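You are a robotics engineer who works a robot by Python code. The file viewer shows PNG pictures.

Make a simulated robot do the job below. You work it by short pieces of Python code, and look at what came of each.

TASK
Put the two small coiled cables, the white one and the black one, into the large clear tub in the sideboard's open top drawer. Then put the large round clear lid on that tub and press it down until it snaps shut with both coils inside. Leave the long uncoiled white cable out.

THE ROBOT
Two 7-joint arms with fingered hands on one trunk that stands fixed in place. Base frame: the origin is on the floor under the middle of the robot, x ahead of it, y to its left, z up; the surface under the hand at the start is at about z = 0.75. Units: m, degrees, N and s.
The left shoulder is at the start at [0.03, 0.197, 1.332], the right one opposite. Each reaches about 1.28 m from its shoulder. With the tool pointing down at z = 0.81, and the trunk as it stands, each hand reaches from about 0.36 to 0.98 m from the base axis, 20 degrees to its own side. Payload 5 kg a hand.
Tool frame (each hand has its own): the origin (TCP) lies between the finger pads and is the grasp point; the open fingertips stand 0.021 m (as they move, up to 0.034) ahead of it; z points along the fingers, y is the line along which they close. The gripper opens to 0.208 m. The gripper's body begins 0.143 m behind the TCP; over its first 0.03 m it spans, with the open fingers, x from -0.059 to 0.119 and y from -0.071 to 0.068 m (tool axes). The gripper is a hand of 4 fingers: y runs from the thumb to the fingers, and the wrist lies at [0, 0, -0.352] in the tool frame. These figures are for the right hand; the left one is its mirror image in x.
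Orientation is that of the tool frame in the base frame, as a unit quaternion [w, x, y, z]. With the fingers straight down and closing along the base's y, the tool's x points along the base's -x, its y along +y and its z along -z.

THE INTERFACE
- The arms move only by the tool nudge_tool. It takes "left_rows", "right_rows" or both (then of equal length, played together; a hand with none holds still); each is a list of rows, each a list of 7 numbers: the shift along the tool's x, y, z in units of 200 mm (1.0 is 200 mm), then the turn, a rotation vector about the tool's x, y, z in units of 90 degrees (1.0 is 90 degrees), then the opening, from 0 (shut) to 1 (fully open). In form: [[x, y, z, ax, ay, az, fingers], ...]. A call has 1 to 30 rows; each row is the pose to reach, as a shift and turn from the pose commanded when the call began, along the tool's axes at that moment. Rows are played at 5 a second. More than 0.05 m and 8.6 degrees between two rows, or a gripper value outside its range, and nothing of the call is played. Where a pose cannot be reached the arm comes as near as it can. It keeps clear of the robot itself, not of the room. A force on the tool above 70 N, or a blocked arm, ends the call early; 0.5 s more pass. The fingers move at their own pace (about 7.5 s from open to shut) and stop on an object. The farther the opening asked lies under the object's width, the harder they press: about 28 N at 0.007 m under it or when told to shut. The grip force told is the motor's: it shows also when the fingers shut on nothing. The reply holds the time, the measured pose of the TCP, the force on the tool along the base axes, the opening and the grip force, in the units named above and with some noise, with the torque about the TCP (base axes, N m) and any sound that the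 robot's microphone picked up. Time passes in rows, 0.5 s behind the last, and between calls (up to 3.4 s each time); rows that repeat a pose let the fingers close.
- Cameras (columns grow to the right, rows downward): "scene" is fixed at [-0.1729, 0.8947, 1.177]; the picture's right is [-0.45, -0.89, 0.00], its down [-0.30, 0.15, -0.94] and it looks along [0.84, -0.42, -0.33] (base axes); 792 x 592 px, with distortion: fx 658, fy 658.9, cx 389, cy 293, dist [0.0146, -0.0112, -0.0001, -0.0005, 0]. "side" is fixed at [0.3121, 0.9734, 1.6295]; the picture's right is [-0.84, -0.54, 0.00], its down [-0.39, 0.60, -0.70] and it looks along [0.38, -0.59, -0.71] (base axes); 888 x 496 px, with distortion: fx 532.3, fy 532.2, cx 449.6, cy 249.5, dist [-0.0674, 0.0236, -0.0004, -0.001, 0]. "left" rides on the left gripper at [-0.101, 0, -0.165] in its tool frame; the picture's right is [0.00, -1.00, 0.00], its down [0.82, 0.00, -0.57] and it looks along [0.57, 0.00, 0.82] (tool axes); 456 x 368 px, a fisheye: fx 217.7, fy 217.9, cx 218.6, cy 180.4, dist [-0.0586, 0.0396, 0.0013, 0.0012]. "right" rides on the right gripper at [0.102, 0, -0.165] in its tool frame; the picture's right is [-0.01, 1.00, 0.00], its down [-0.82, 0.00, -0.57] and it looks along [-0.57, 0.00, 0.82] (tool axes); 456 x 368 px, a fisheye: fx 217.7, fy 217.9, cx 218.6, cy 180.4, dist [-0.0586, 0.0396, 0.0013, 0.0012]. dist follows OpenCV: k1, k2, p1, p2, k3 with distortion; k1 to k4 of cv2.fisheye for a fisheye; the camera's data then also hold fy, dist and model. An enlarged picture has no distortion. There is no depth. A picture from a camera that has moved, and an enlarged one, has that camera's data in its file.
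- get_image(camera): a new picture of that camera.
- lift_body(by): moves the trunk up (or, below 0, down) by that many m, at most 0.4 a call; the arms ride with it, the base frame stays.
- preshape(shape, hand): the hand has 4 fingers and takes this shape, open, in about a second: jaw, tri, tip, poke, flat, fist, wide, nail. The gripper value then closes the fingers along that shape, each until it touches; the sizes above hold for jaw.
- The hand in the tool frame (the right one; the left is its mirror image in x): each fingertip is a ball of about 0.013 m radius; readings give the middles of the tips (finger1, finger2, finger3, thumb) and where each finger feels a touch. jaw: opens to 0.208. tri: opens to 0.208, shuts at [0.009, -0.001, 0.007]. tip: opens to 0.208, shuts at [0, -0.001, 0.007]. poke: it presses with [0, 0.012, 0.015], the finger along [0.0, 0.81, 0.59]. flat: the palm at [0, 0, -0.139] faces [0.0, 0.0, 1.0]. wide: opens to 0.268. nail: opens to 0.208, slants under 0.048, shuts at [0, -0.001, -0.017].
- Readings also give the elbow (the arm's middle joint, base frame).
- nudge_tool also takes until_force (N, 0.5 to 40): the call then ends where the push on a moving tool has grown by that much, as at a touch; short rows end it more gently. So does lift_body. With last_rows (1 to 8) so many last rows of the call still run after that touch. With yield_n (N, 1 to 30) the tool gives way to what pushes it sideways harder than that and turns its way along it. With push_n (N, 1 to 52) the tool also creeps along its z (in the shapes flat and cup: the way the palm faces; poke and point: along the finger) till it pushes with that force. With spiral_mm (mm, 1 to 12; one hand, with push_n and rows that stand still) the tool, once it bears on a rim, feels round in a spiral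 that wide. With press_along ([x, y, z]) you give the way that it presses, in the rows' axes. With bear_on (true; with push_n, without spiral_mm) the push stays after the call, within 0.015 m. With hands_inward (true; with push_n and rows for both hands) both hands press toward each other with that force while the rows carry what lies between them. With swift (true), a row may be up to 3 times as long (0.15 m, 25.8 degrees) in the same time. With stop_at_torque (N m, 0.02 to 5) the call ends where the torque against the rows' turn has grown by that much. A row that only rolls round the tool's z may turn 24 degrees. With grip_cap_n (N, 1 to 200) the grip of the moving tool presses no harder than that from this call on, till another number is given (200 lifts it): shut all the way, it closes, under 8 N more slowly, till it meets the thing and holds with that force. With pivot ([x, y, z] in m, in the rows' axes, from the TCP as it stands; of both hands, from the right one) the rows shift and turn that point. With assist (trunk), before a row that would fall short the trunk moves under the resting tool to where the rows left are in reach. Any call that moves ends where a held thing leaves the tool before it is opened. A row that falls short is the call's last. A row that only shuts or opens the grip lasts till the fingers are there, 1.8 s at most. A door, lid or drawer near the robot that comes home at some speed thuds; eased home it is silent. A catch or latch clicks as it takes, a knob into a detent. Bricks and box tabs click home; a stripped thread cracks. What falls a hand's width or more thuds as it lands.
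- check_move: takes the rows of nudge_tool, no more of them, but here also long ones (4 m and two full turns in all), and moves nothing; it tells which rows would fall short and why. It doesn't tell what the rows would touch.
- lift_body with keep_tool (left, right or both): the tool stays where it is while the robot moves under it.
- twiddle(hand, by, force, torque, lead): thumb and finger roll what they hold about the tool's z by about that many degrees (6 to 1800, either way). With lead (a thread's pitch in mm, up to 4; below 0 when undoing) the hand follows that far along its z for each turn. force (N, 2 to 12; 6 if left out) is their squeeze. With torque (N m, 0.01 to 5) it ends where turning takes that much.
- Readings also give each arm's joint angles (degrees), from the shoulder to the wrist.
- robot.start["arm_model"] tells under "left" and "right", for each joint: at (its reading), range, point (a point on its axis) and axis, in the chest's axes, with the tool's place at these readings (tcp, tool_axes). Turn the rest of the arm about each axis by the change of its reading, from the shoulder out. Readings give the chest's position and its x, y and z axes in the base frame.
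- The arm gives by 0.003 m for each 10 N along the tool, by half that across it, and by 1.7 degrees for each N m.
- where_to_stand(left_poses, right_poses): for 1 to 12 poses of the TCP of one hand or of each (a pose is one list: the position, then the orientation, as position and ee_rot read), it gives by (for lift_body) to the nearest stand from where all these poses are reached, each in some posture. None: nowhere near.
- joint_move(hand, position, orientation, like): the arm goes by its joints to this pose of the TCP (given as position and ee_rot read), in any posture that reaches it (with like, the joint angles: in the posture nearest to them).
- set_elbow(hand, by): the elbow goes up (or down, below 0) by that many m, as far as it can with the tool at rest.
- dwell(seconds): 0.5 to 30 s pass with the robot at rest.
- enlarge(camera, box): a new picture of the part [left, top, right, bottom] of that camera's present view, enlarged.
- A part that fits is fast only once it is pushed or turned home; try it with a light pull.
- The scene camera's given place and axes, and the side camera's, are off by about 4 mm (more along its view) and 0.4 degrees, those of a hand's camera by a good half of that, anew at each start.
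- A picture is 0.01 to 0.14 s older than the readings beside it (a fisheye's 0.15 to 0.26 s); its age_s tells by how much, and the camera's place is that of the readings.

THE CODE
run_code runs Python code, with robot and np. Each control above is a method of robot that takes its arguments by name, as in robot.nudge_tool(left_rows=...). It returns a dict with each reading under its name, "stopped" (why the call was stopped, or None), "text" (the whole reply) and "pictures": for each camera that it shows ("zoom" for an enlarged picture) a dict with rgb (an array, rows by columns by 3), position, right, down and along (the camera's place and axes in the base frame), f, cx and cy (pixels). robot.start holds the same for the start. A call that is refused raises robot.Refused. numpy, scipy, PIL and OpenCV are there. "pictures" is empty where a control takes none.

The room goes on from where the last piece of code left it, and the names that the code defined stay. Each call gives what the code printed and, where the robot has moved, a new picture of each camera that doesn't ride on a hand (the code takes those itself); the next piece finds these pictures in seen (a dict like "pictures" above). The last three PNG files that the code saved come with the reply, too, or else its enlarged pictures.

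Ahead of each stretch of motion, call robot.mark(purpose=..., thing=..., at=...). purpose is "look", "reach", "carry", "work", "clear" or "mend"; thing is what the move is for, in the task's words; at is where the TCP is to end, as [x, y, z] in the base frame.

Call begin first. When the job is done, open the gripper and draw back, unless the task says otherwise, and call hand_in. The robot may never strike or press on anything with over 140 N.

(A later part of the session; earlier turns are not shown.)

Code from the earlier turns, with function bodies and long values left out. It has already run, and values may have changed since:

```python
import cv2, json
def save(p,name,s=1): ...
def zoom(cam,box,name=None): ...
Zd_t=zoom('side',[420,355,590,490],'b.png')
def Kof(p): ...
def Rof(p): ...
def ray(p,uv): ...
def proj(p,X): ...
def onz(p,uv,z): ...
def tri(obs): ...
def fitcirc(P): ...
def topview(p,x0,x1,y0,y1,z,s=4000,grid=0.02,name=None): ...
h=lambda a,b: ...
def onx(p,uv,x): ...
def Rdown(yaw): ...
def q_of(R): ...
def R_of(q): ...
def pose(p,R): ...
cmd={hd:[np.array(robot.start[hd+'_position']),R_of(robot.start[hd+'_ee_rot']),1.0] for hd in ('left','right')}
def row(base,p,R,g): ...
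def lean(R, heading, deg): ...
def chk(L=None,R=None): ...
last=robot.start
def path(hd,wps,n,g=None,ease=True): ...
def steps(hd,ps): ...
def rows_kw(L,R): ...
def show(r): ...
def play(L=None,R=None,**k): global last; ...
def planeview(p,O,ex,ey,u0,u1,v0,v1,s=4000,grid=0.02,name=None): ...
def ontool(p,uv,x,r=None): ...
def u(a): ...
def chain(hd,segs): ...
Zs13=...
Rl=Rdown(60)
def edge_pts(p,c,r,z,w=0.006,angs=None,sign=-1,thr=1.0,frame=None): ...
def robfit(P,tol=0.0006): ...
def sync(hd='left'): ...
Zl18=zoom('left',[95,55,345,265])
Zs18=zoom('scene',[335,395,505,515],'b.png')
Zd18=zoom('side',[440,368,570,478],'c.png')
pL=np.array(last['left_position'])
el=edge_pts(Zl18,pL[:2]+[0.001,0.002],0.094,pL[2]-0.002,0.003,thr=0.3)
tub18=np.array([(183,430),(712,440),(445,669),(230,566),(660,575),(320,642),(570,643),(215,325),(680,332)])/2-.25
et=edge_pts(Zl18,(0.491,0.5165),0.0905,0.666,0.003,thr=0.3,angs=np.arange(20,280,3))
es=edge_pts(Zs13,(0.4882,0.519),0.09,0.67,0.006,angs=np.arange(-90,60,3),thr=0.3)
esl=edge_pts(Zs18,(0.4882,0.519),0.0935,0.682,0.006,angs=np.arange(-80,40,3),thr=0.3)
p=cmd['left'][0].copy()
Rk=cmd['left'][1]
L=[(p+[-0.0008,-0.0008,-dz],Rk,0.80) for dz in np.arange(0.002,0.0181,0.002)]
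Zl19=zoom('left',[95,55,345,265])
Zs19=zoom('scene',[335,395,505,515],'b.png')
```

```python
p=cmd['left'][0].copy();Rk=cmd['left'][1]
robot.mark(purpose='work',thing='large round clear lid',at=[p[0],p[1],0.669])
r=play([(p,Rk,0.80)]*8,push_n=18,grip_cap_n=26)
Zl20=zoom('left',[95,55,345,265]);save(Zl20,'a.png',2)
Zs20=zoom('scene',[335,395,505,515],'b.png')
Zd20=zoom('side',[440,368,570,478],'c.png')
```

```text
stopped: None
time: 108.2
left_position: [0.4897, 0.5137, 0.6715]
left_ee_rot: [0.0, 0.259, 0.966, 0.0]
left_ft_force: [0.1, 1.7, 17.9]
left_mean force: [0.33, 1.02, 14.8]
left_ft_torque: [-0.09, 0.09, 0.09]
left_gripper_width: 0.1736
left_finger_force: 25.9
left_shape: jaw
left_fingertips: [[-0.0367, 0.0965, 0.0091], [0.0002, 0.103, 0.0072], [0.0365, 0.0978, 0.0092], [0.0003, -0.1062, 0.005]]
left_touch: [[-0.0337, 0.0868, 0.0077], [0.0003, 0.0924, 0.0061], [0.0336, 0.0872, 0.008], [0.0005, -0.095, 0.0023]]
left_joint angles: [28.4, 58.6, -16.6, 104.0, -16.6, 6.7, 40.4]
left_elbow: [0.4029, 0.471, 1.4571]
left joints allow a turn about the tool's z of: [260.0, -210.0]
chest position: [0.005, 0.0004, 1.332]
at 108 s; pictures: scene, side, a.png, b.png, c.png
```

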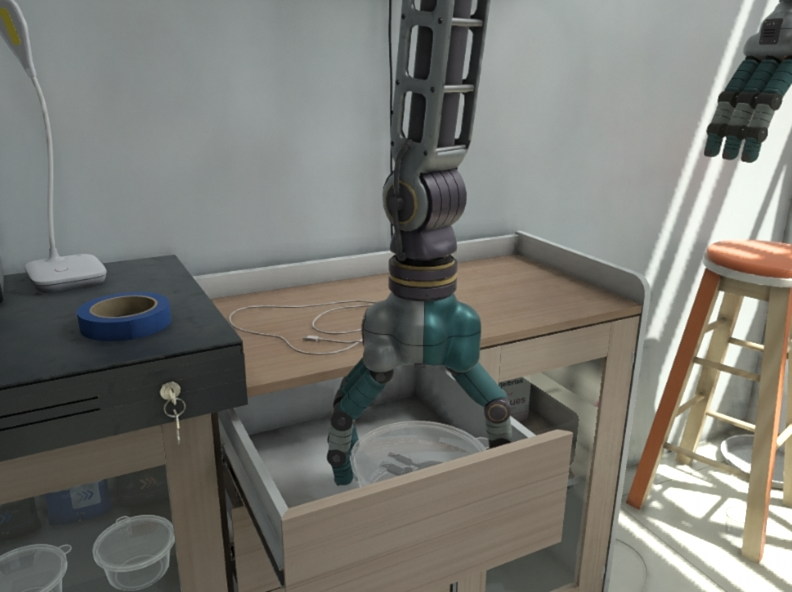

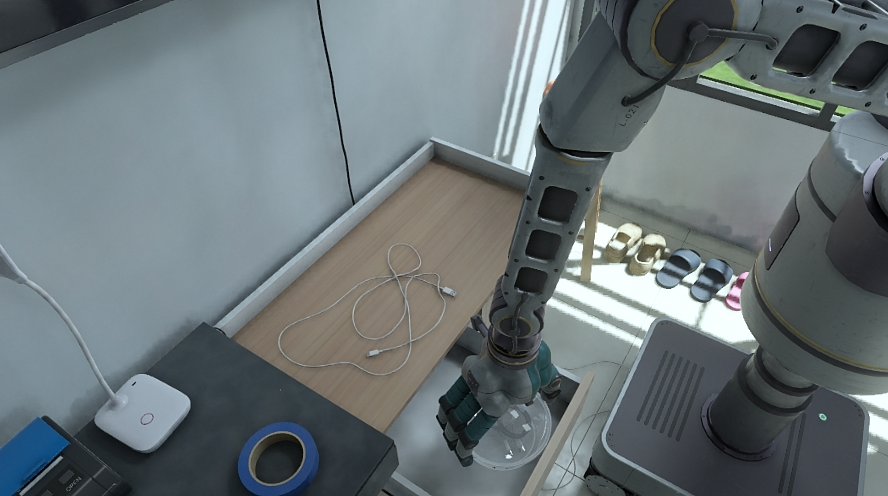

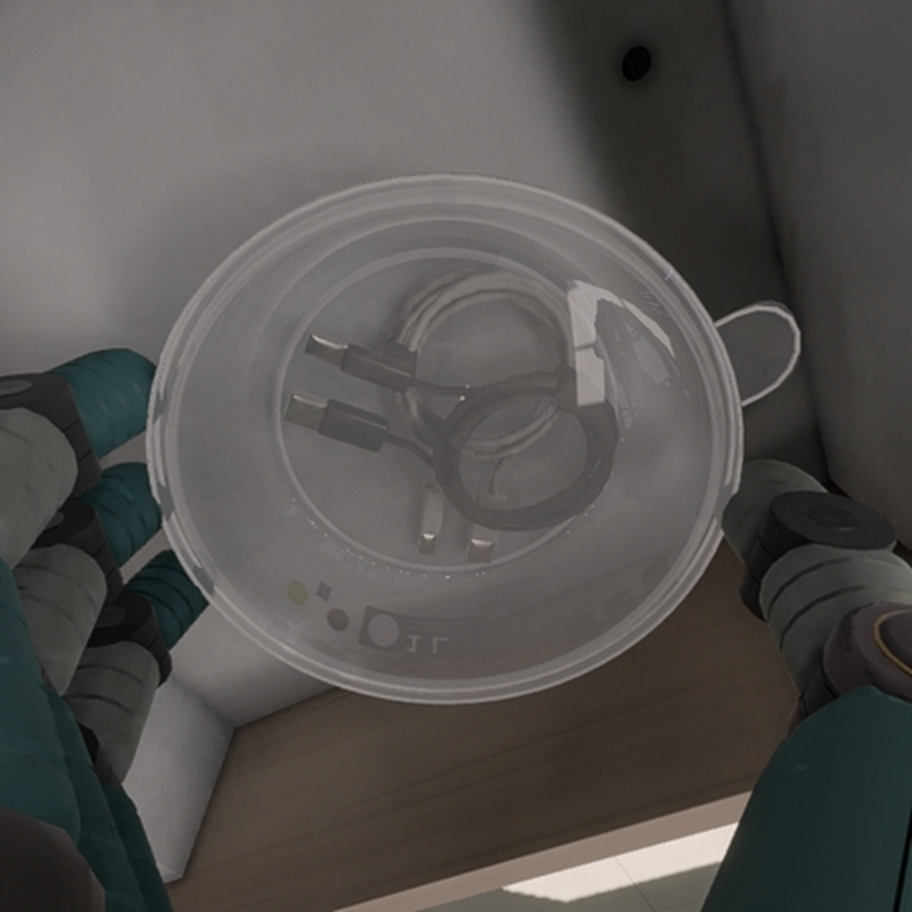

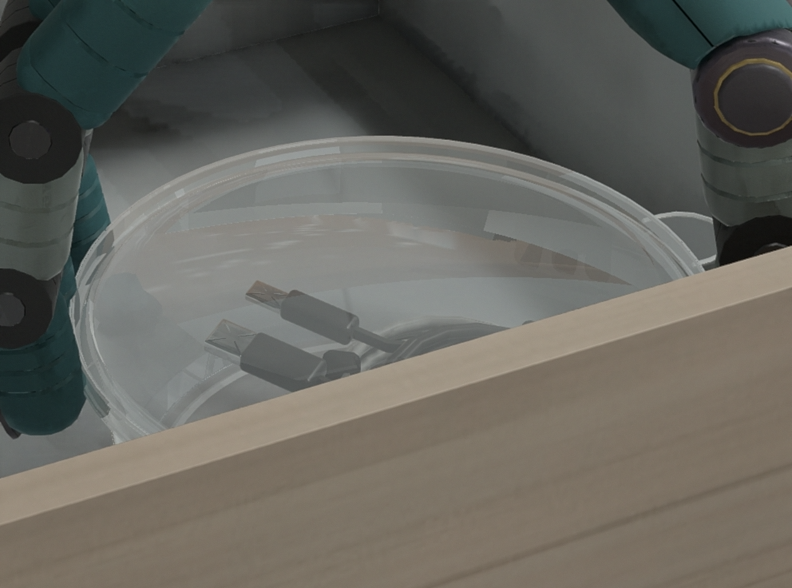

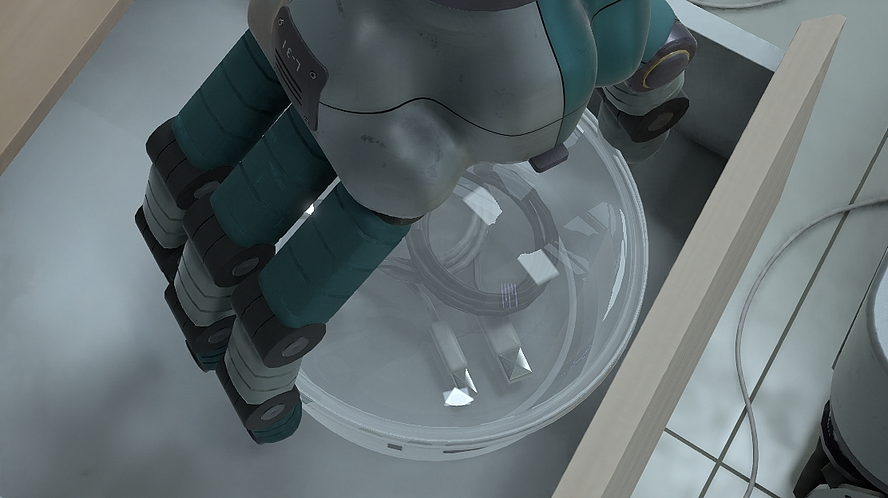

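```python
p=cmd['left'][0].copy();Rk=cmd['left'][1]
robot.mark(purpose='work',thing='large round clear lid',at=[p[0],p[1],0.679])
r=play([(p+[0,0,dz],Rk,0.80) for dz in (0.003,0.006,0.009,0.012)])
Zs21=zoom('scene',[335,395,505,515],'b.png')
Zd21=zoom('side',[440,368,570,478],'c.png')
Zd21b=zoom('side',[470,425,560,478],'a.png')
def shift(A,B,box):
    l,t,rr,b=box
    a=np.asarray(A['rgb']).astype(np.float32).mean(2);bb=np.asarray(B['rgb']).astype(np.float32).mean(2)
    m=cv2.matchTemplate(bb,a[t:b,l:rr],cv2.TM_CCOEFF_NORMED);_,v,_,loc=cv2.minMaxLoc(m);return loc[0]-l,loc[1]-t,round(v,2)
print('plugs',shift(Zs19,Zs21,(195,270,360,375)),'lid',shift(Zs19,Zs21,(240,125,480,175)))
```

```text
stopped: None
time: 109.6
left_position: [0.4887, 0.5143, 0.6751]
left_ee_rot: [0.001, 0.262, 0.965, 0.0]
left_ft_force: [0.6, -0.5, -1.2]
left_ft_torque: [0.03, 0.03, -0.01]
left_gripper_width: 0.1734
left_finger_force: 25.7
left_shape: jaw
left_fingertips: [[-0.0367, 0.0965, 0.0091], [0.0002, 0.103, 0.0072], [0.0365, 0.0978, 0.0092], [0.0003, -0.1062, 0.005]]
left_touch: [[-0.0338, 0.0875, 0.0088], [0.0, 0.0926, 0.0064], [0.0328, 0.0876, 0.0085], [0.0012, -0.0948, 0.0034]]
left_joint angles: [28.0, 57.9, -16.9, 104.9, -16.6, 6.5, 40.2]
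left_elbow: [0.4016, 0.4724, 1.4671]
left joints allow a turn about the tool's z of: [260.0, -210.0]
chest position: [0.0057, 0.0007, 1.3305]
plugs (6, -6, 0.98) lid (4, -6, 0.99)
at 110 s; pictures: scene, side, b.png, c.png, a.png
```

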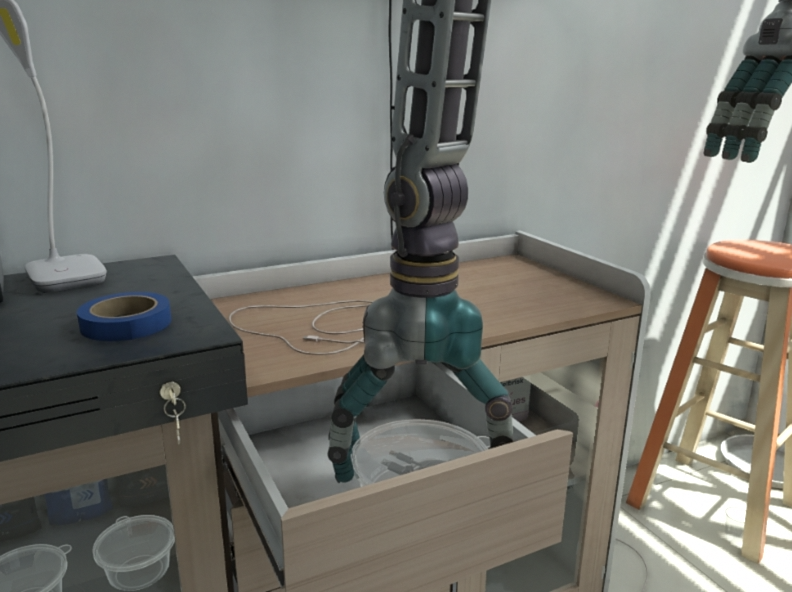

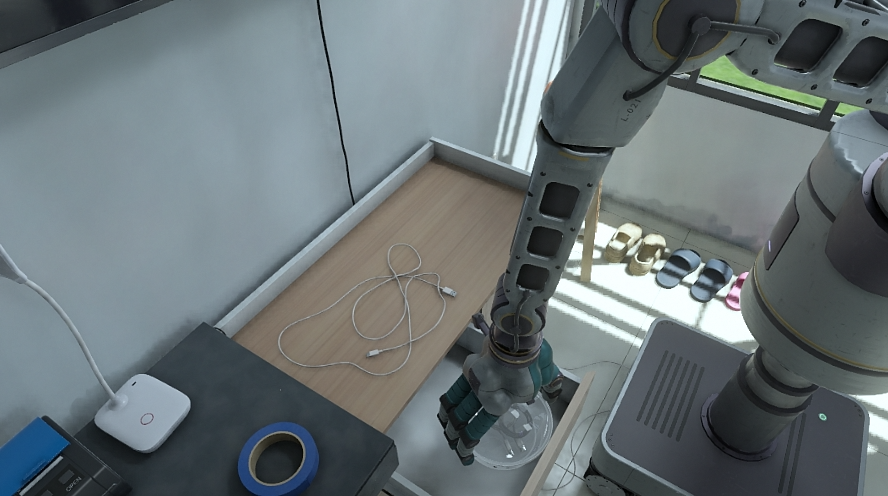

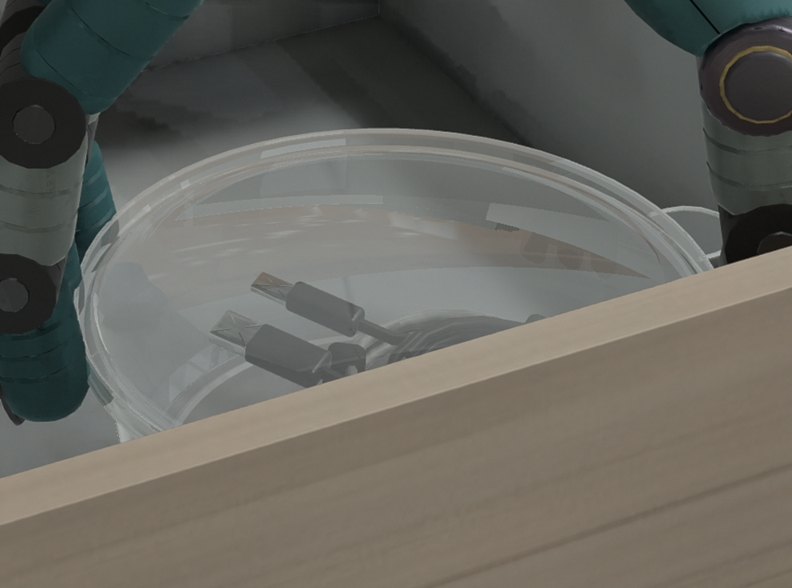

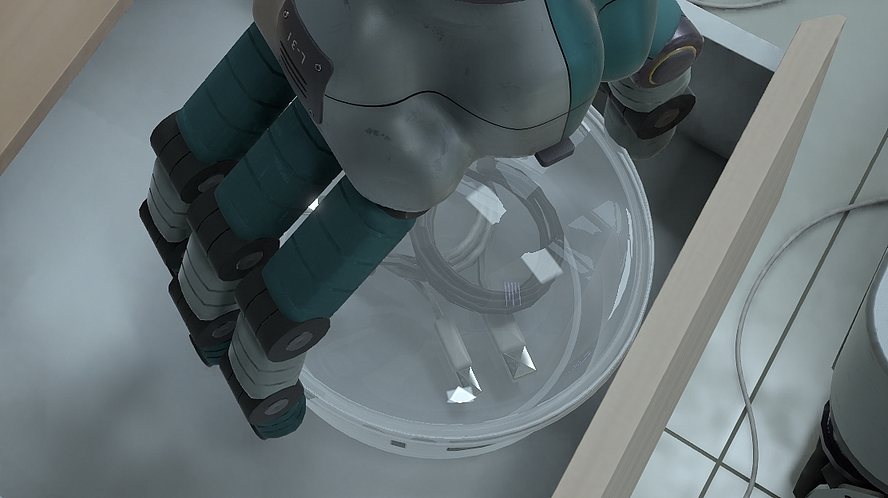

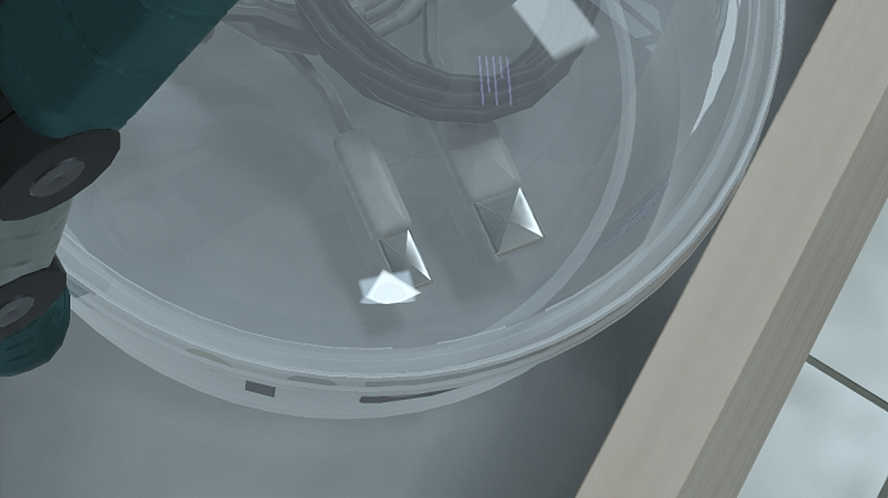

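```python
p=cmd['left'][0].copy();Rk=cmd['left'][1]
r=play([(p+[0,0,dz],Rk,0.80) for dz in (0.0015,0.003,0.004)],grip_cap_n=9)
Zs22=zoom('scene',[335,395,505,515],'b.png')
print('plugs',shift(Zs19,Zs22,(195,270,360,375)),'lid',shift(Zs19,Zs22,(240,125,480,175)))
```

```text
stopped: None
time: 110.6
left_position: [0.4884, 0.5135, 0.6809]
left_ee_rot: [0.001, 0.262, 0.965, 0.0]
left_ft_force: [0.4, 0.5, -1.2]
left_ft_torque: [0.02, 0.0, -0.01]
left_gripper_width: 0.1747
left_finger_force: 9.2
left_shape: jaw
left_fingertips: [[-0.0365, 0.0975, 0.0087], [-0.0001, 0.1044, 0.0073], [0.0369, 0.0979, 0.0088], [-0.0001, -0.1075, 0.0054]]
left_touch: [[-0.0339, 0.087, 0.0089], [0.0, 0.0934, 0.0062], [0.0335, 0.0875, 0.0089], [0.0012, -0.0952, 0.0041]]
left_joint angles: [27.8, 57.5, -16.9, 105.1, -16.5, 6.7, 40.2]
left_elbow: [0.3989, 0.4696, 1.4687]
left joints allow a turn about the tool's z of: [260.0, -210.0]
chest position: [0.0056, 0.0008, 1.3306]
plugs (5, -19, 0.97) lid (4, -18, 0.97)
at 111 s; pictures: scene, side, b.png
```

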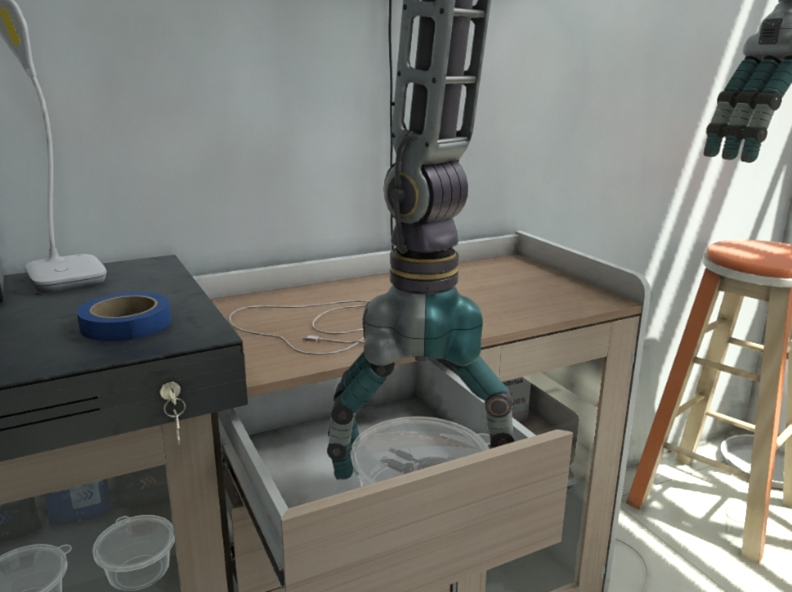

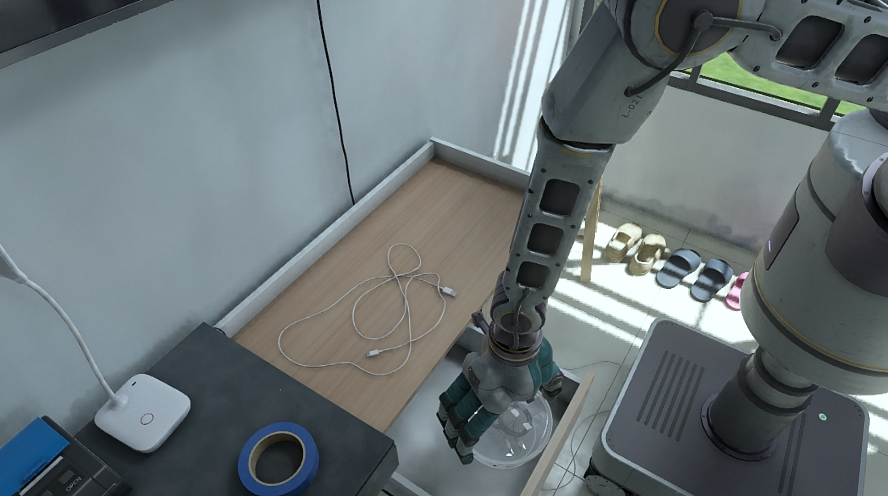

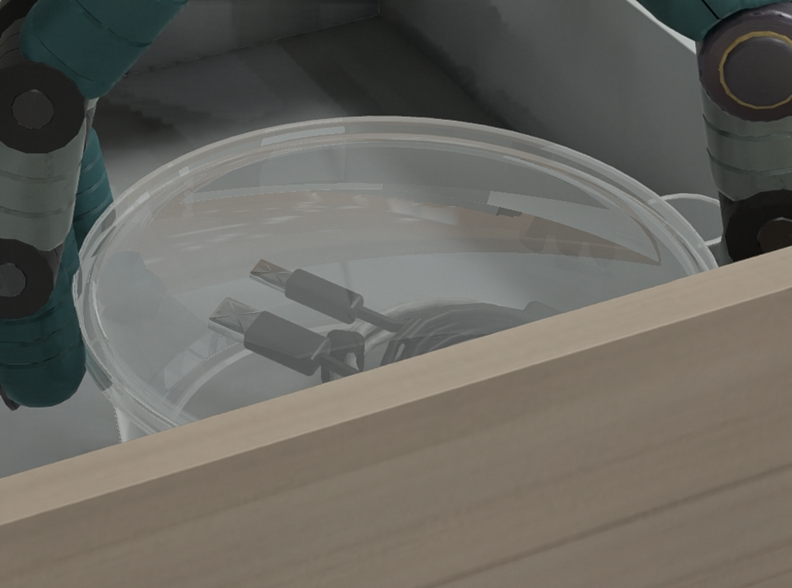

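```python
p=cmd['left'][0].copy();Rk=cmd['left'][1]
robot.mark(purpose='work',thing='large round clear lid',at=[0.490,0.515,0.673])
r=play([(p+[0.001,0.001,-dz],Rk,0.80) for dz in (0.002,0.004,0.006,0.0075,0.009,0.0105)],until_force=3.5)
sync()
if r['left_position'][2]<0.675:
    p=cmd['left'][0].copy();Rk=cmd['left'][1]
    robot.mark(purpose='clear',thing='large round clear lid',at=[0.53,0.42,0.98])
    L=[(p,Rk,1.0)]*3
    r=play(L,grip_cap_n=200)
    if r['left_gripper_width']>0.198:
        L=path('left',[(p+[0.004,0.002,0.11],Rk),((0.53,0.42,0.98),Rk)],15,g=1.0)
        r=play(L)
Zs23=zoom('scene',[335,395,505,515],'a.png')
Zd23=zoom('side',[420,355,590,490],'b.png')
L23=robot.get_image(camera='left')['pictures']['left']
c=proj(L23,(0.49,0.515,0.66));Zl23=zoom('left',[int(max(0,c[0]-65)),int(max(0,c[1]-65)),int(c[0]+65),int(c[1]+65)]);save(Zl23,'c.png',2)
print('plugs',shift(Zs19,Zs23,(195,270,360,375)),'lid',shift(Zs19,Zs23,(240,125,480,175)))
```

```text
stopped: stopped in row 6 (left hand): the force on the tool changed by as much as was asked; the commanded pose now lies on the row's line, as far along as the tool got
time: 112.4
left_position: [0.4902, 0.5147, 0.6727]
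left_ee_rot: [0.0, 0.263, 0.965, -0.002]
left_ft_force: [-0.6, 0.6, -0.1]
left_ft_torque: [-0.01, 0.01, 0.01]
left_gripper_width: 0.1754
left_finger_force: 9.2
left_shape: jaw
left_fingertips: [[-0.0365, 0.0975, 0.0087], [-0.0001, 0.1044, 0.0073], [0.0369, 0.0979, 0.0088], [-0.0001, -0.1075, 0.0054]]
left_touch: [[-0.0341, 0.0874, 0.0085], [0.0, 0.0922, 0.0055], [0.0329, 0.0871, 0.0093], [0.0017, -0.0954, 0.0031]]
left_joint angles: [28.3, 58.3, -16.6, 104.2, -16.4, 6.9, 40.0]
left_elbow: [0.4022, 0.475, 1.4615]
left joints allow a turn about the tool's z of: [260.0, -210.0]
chest position: [0.0056, 0.0007, 1.3306]
stopped in row 6 (left hand): the force on the tool changed by as much as was asked; the commanded pose now lies on the row's line, as far along as the tool got
stopped: None
time: 114.2
left_position: [0.4897, 0.5149, 0.6727]
left_ee_rot: [0.0, 0.263, 0.965, -0.001]
left_ft_force: [-0.3, -0.1, -0.2]
left_mean force: [0.07, 0.02, 0.2]
left_ft_torque: [0.01, 0.01, 0.01]
left_gripper_width: 0.2076
left_finger_force: 0.0
left_shape: jaw
left_fingertips: [[-0.0378, 0.1162, 0.008], [-0.0008, 0.1172, 0.0084], [0.037, 0.1174, 0.0092], [0.0001, -0.1195, 0.0055]]
left_joint angles: [28.2, 58.3, -16.7, 104.3, -16.4, 6.7, 40.1]
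left_elbow: [0.4022, 0.475, 1.4615]
left joints allow a turn about the tool's z of: [260.0, -210.0]
chest position: [0.0056, 0.0007, 1.3306]
stopped: None
time: 117.7
left_position: [0.5291, 0.4211, 0.9792]
left_ee_rot: [0.0, 0.262, 0.965, 0.0]
left_ft_force: [-0.6, 0.2, -0.5]
left_ft_torque: [0.0, 0.01, -0.01]
left_gripper_width: 0.2076
left_finger_force: 0.1
left_shape: jaw
left_fingertips: [[-0.0378, 0.1162, 0.008], [-0.0008, 0.1172, 0.0084], [0.037, 0.1174, 0.0092], [0.0001, -0.1195, 0.0055]]
left_joint angles: [3.6, 27.2, -23.0, 119.1, -17.2, 28.3, 50.7]
left_elbow: [0.2826, 0.3666, 1.7041]
left joints allow a turn about the tool's z of: [260.0, -190.0]
chest position: [0.0051, 0.0007, 1.3314]
plugs (2, 1, 0.98) lid (2, 1, 0.99)
at 118 s; pictures: scene, side, a.png, b.png, c.png
```

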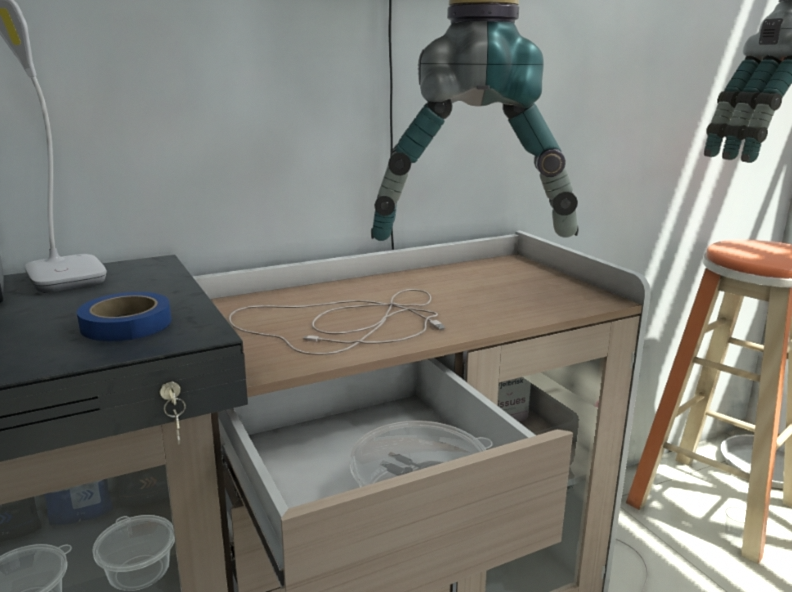

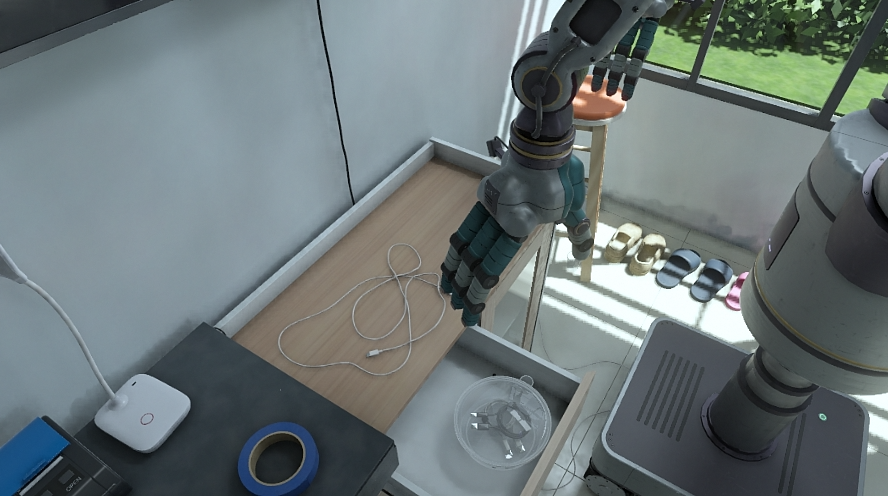

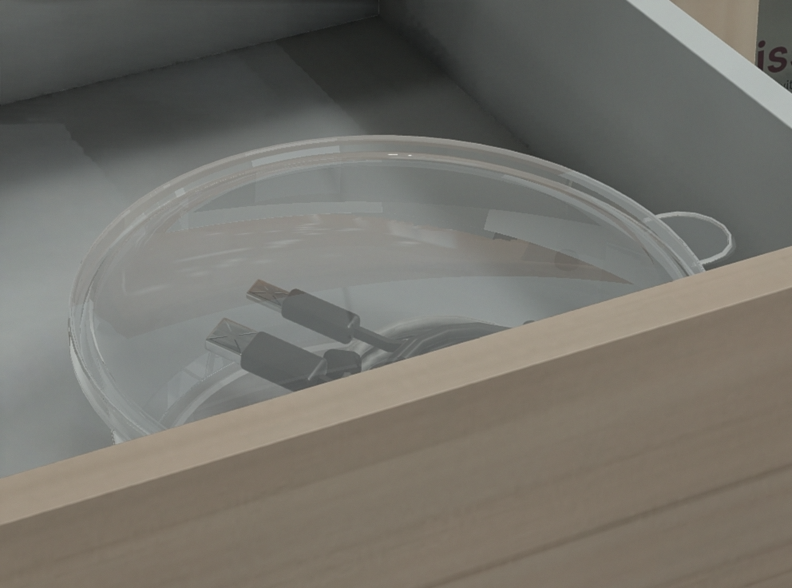

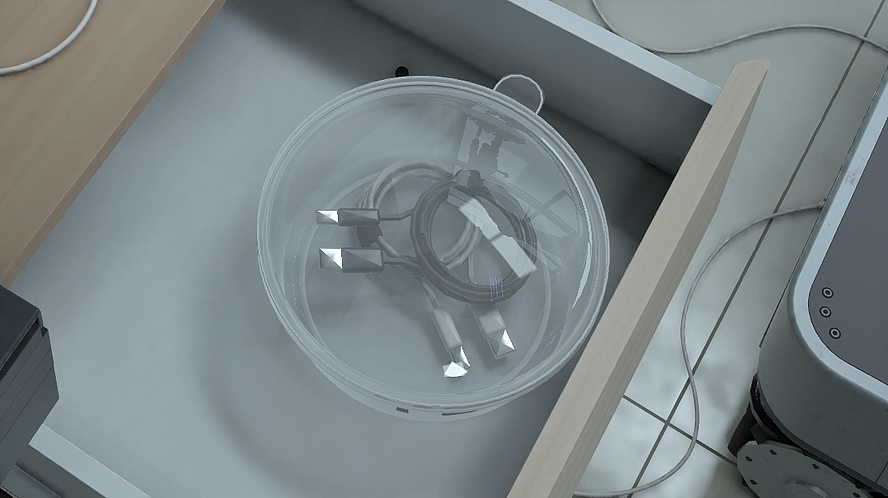

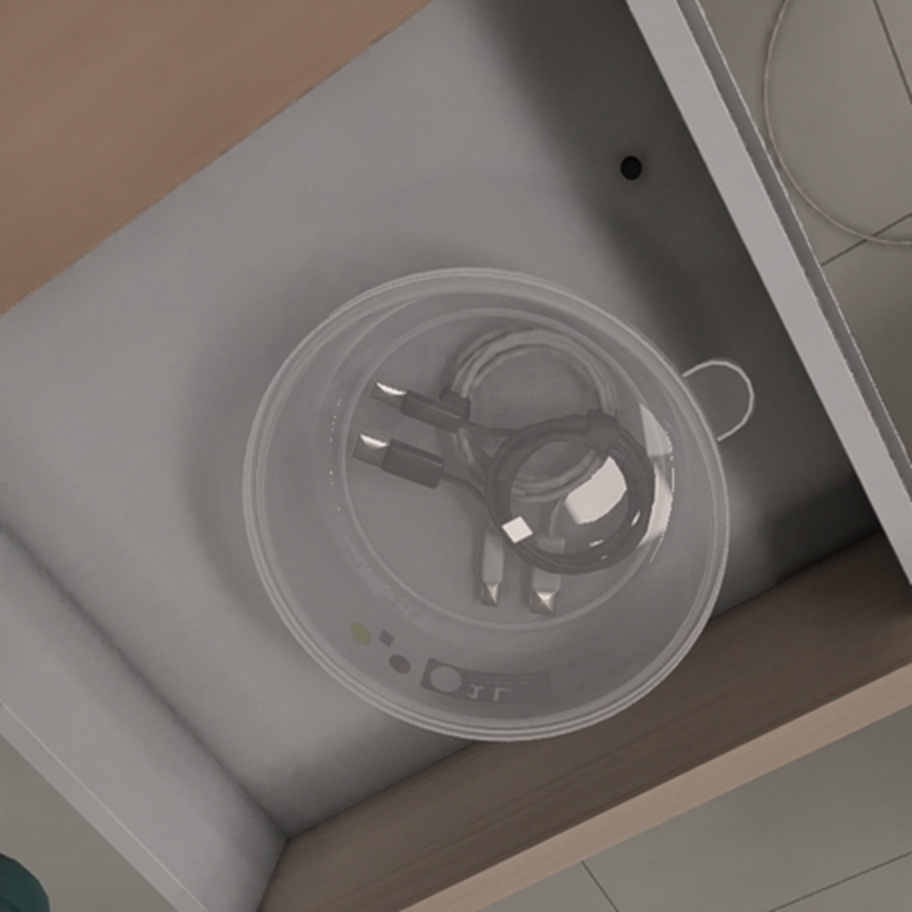

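Request:
hand_in()

```text
Handed in.
```

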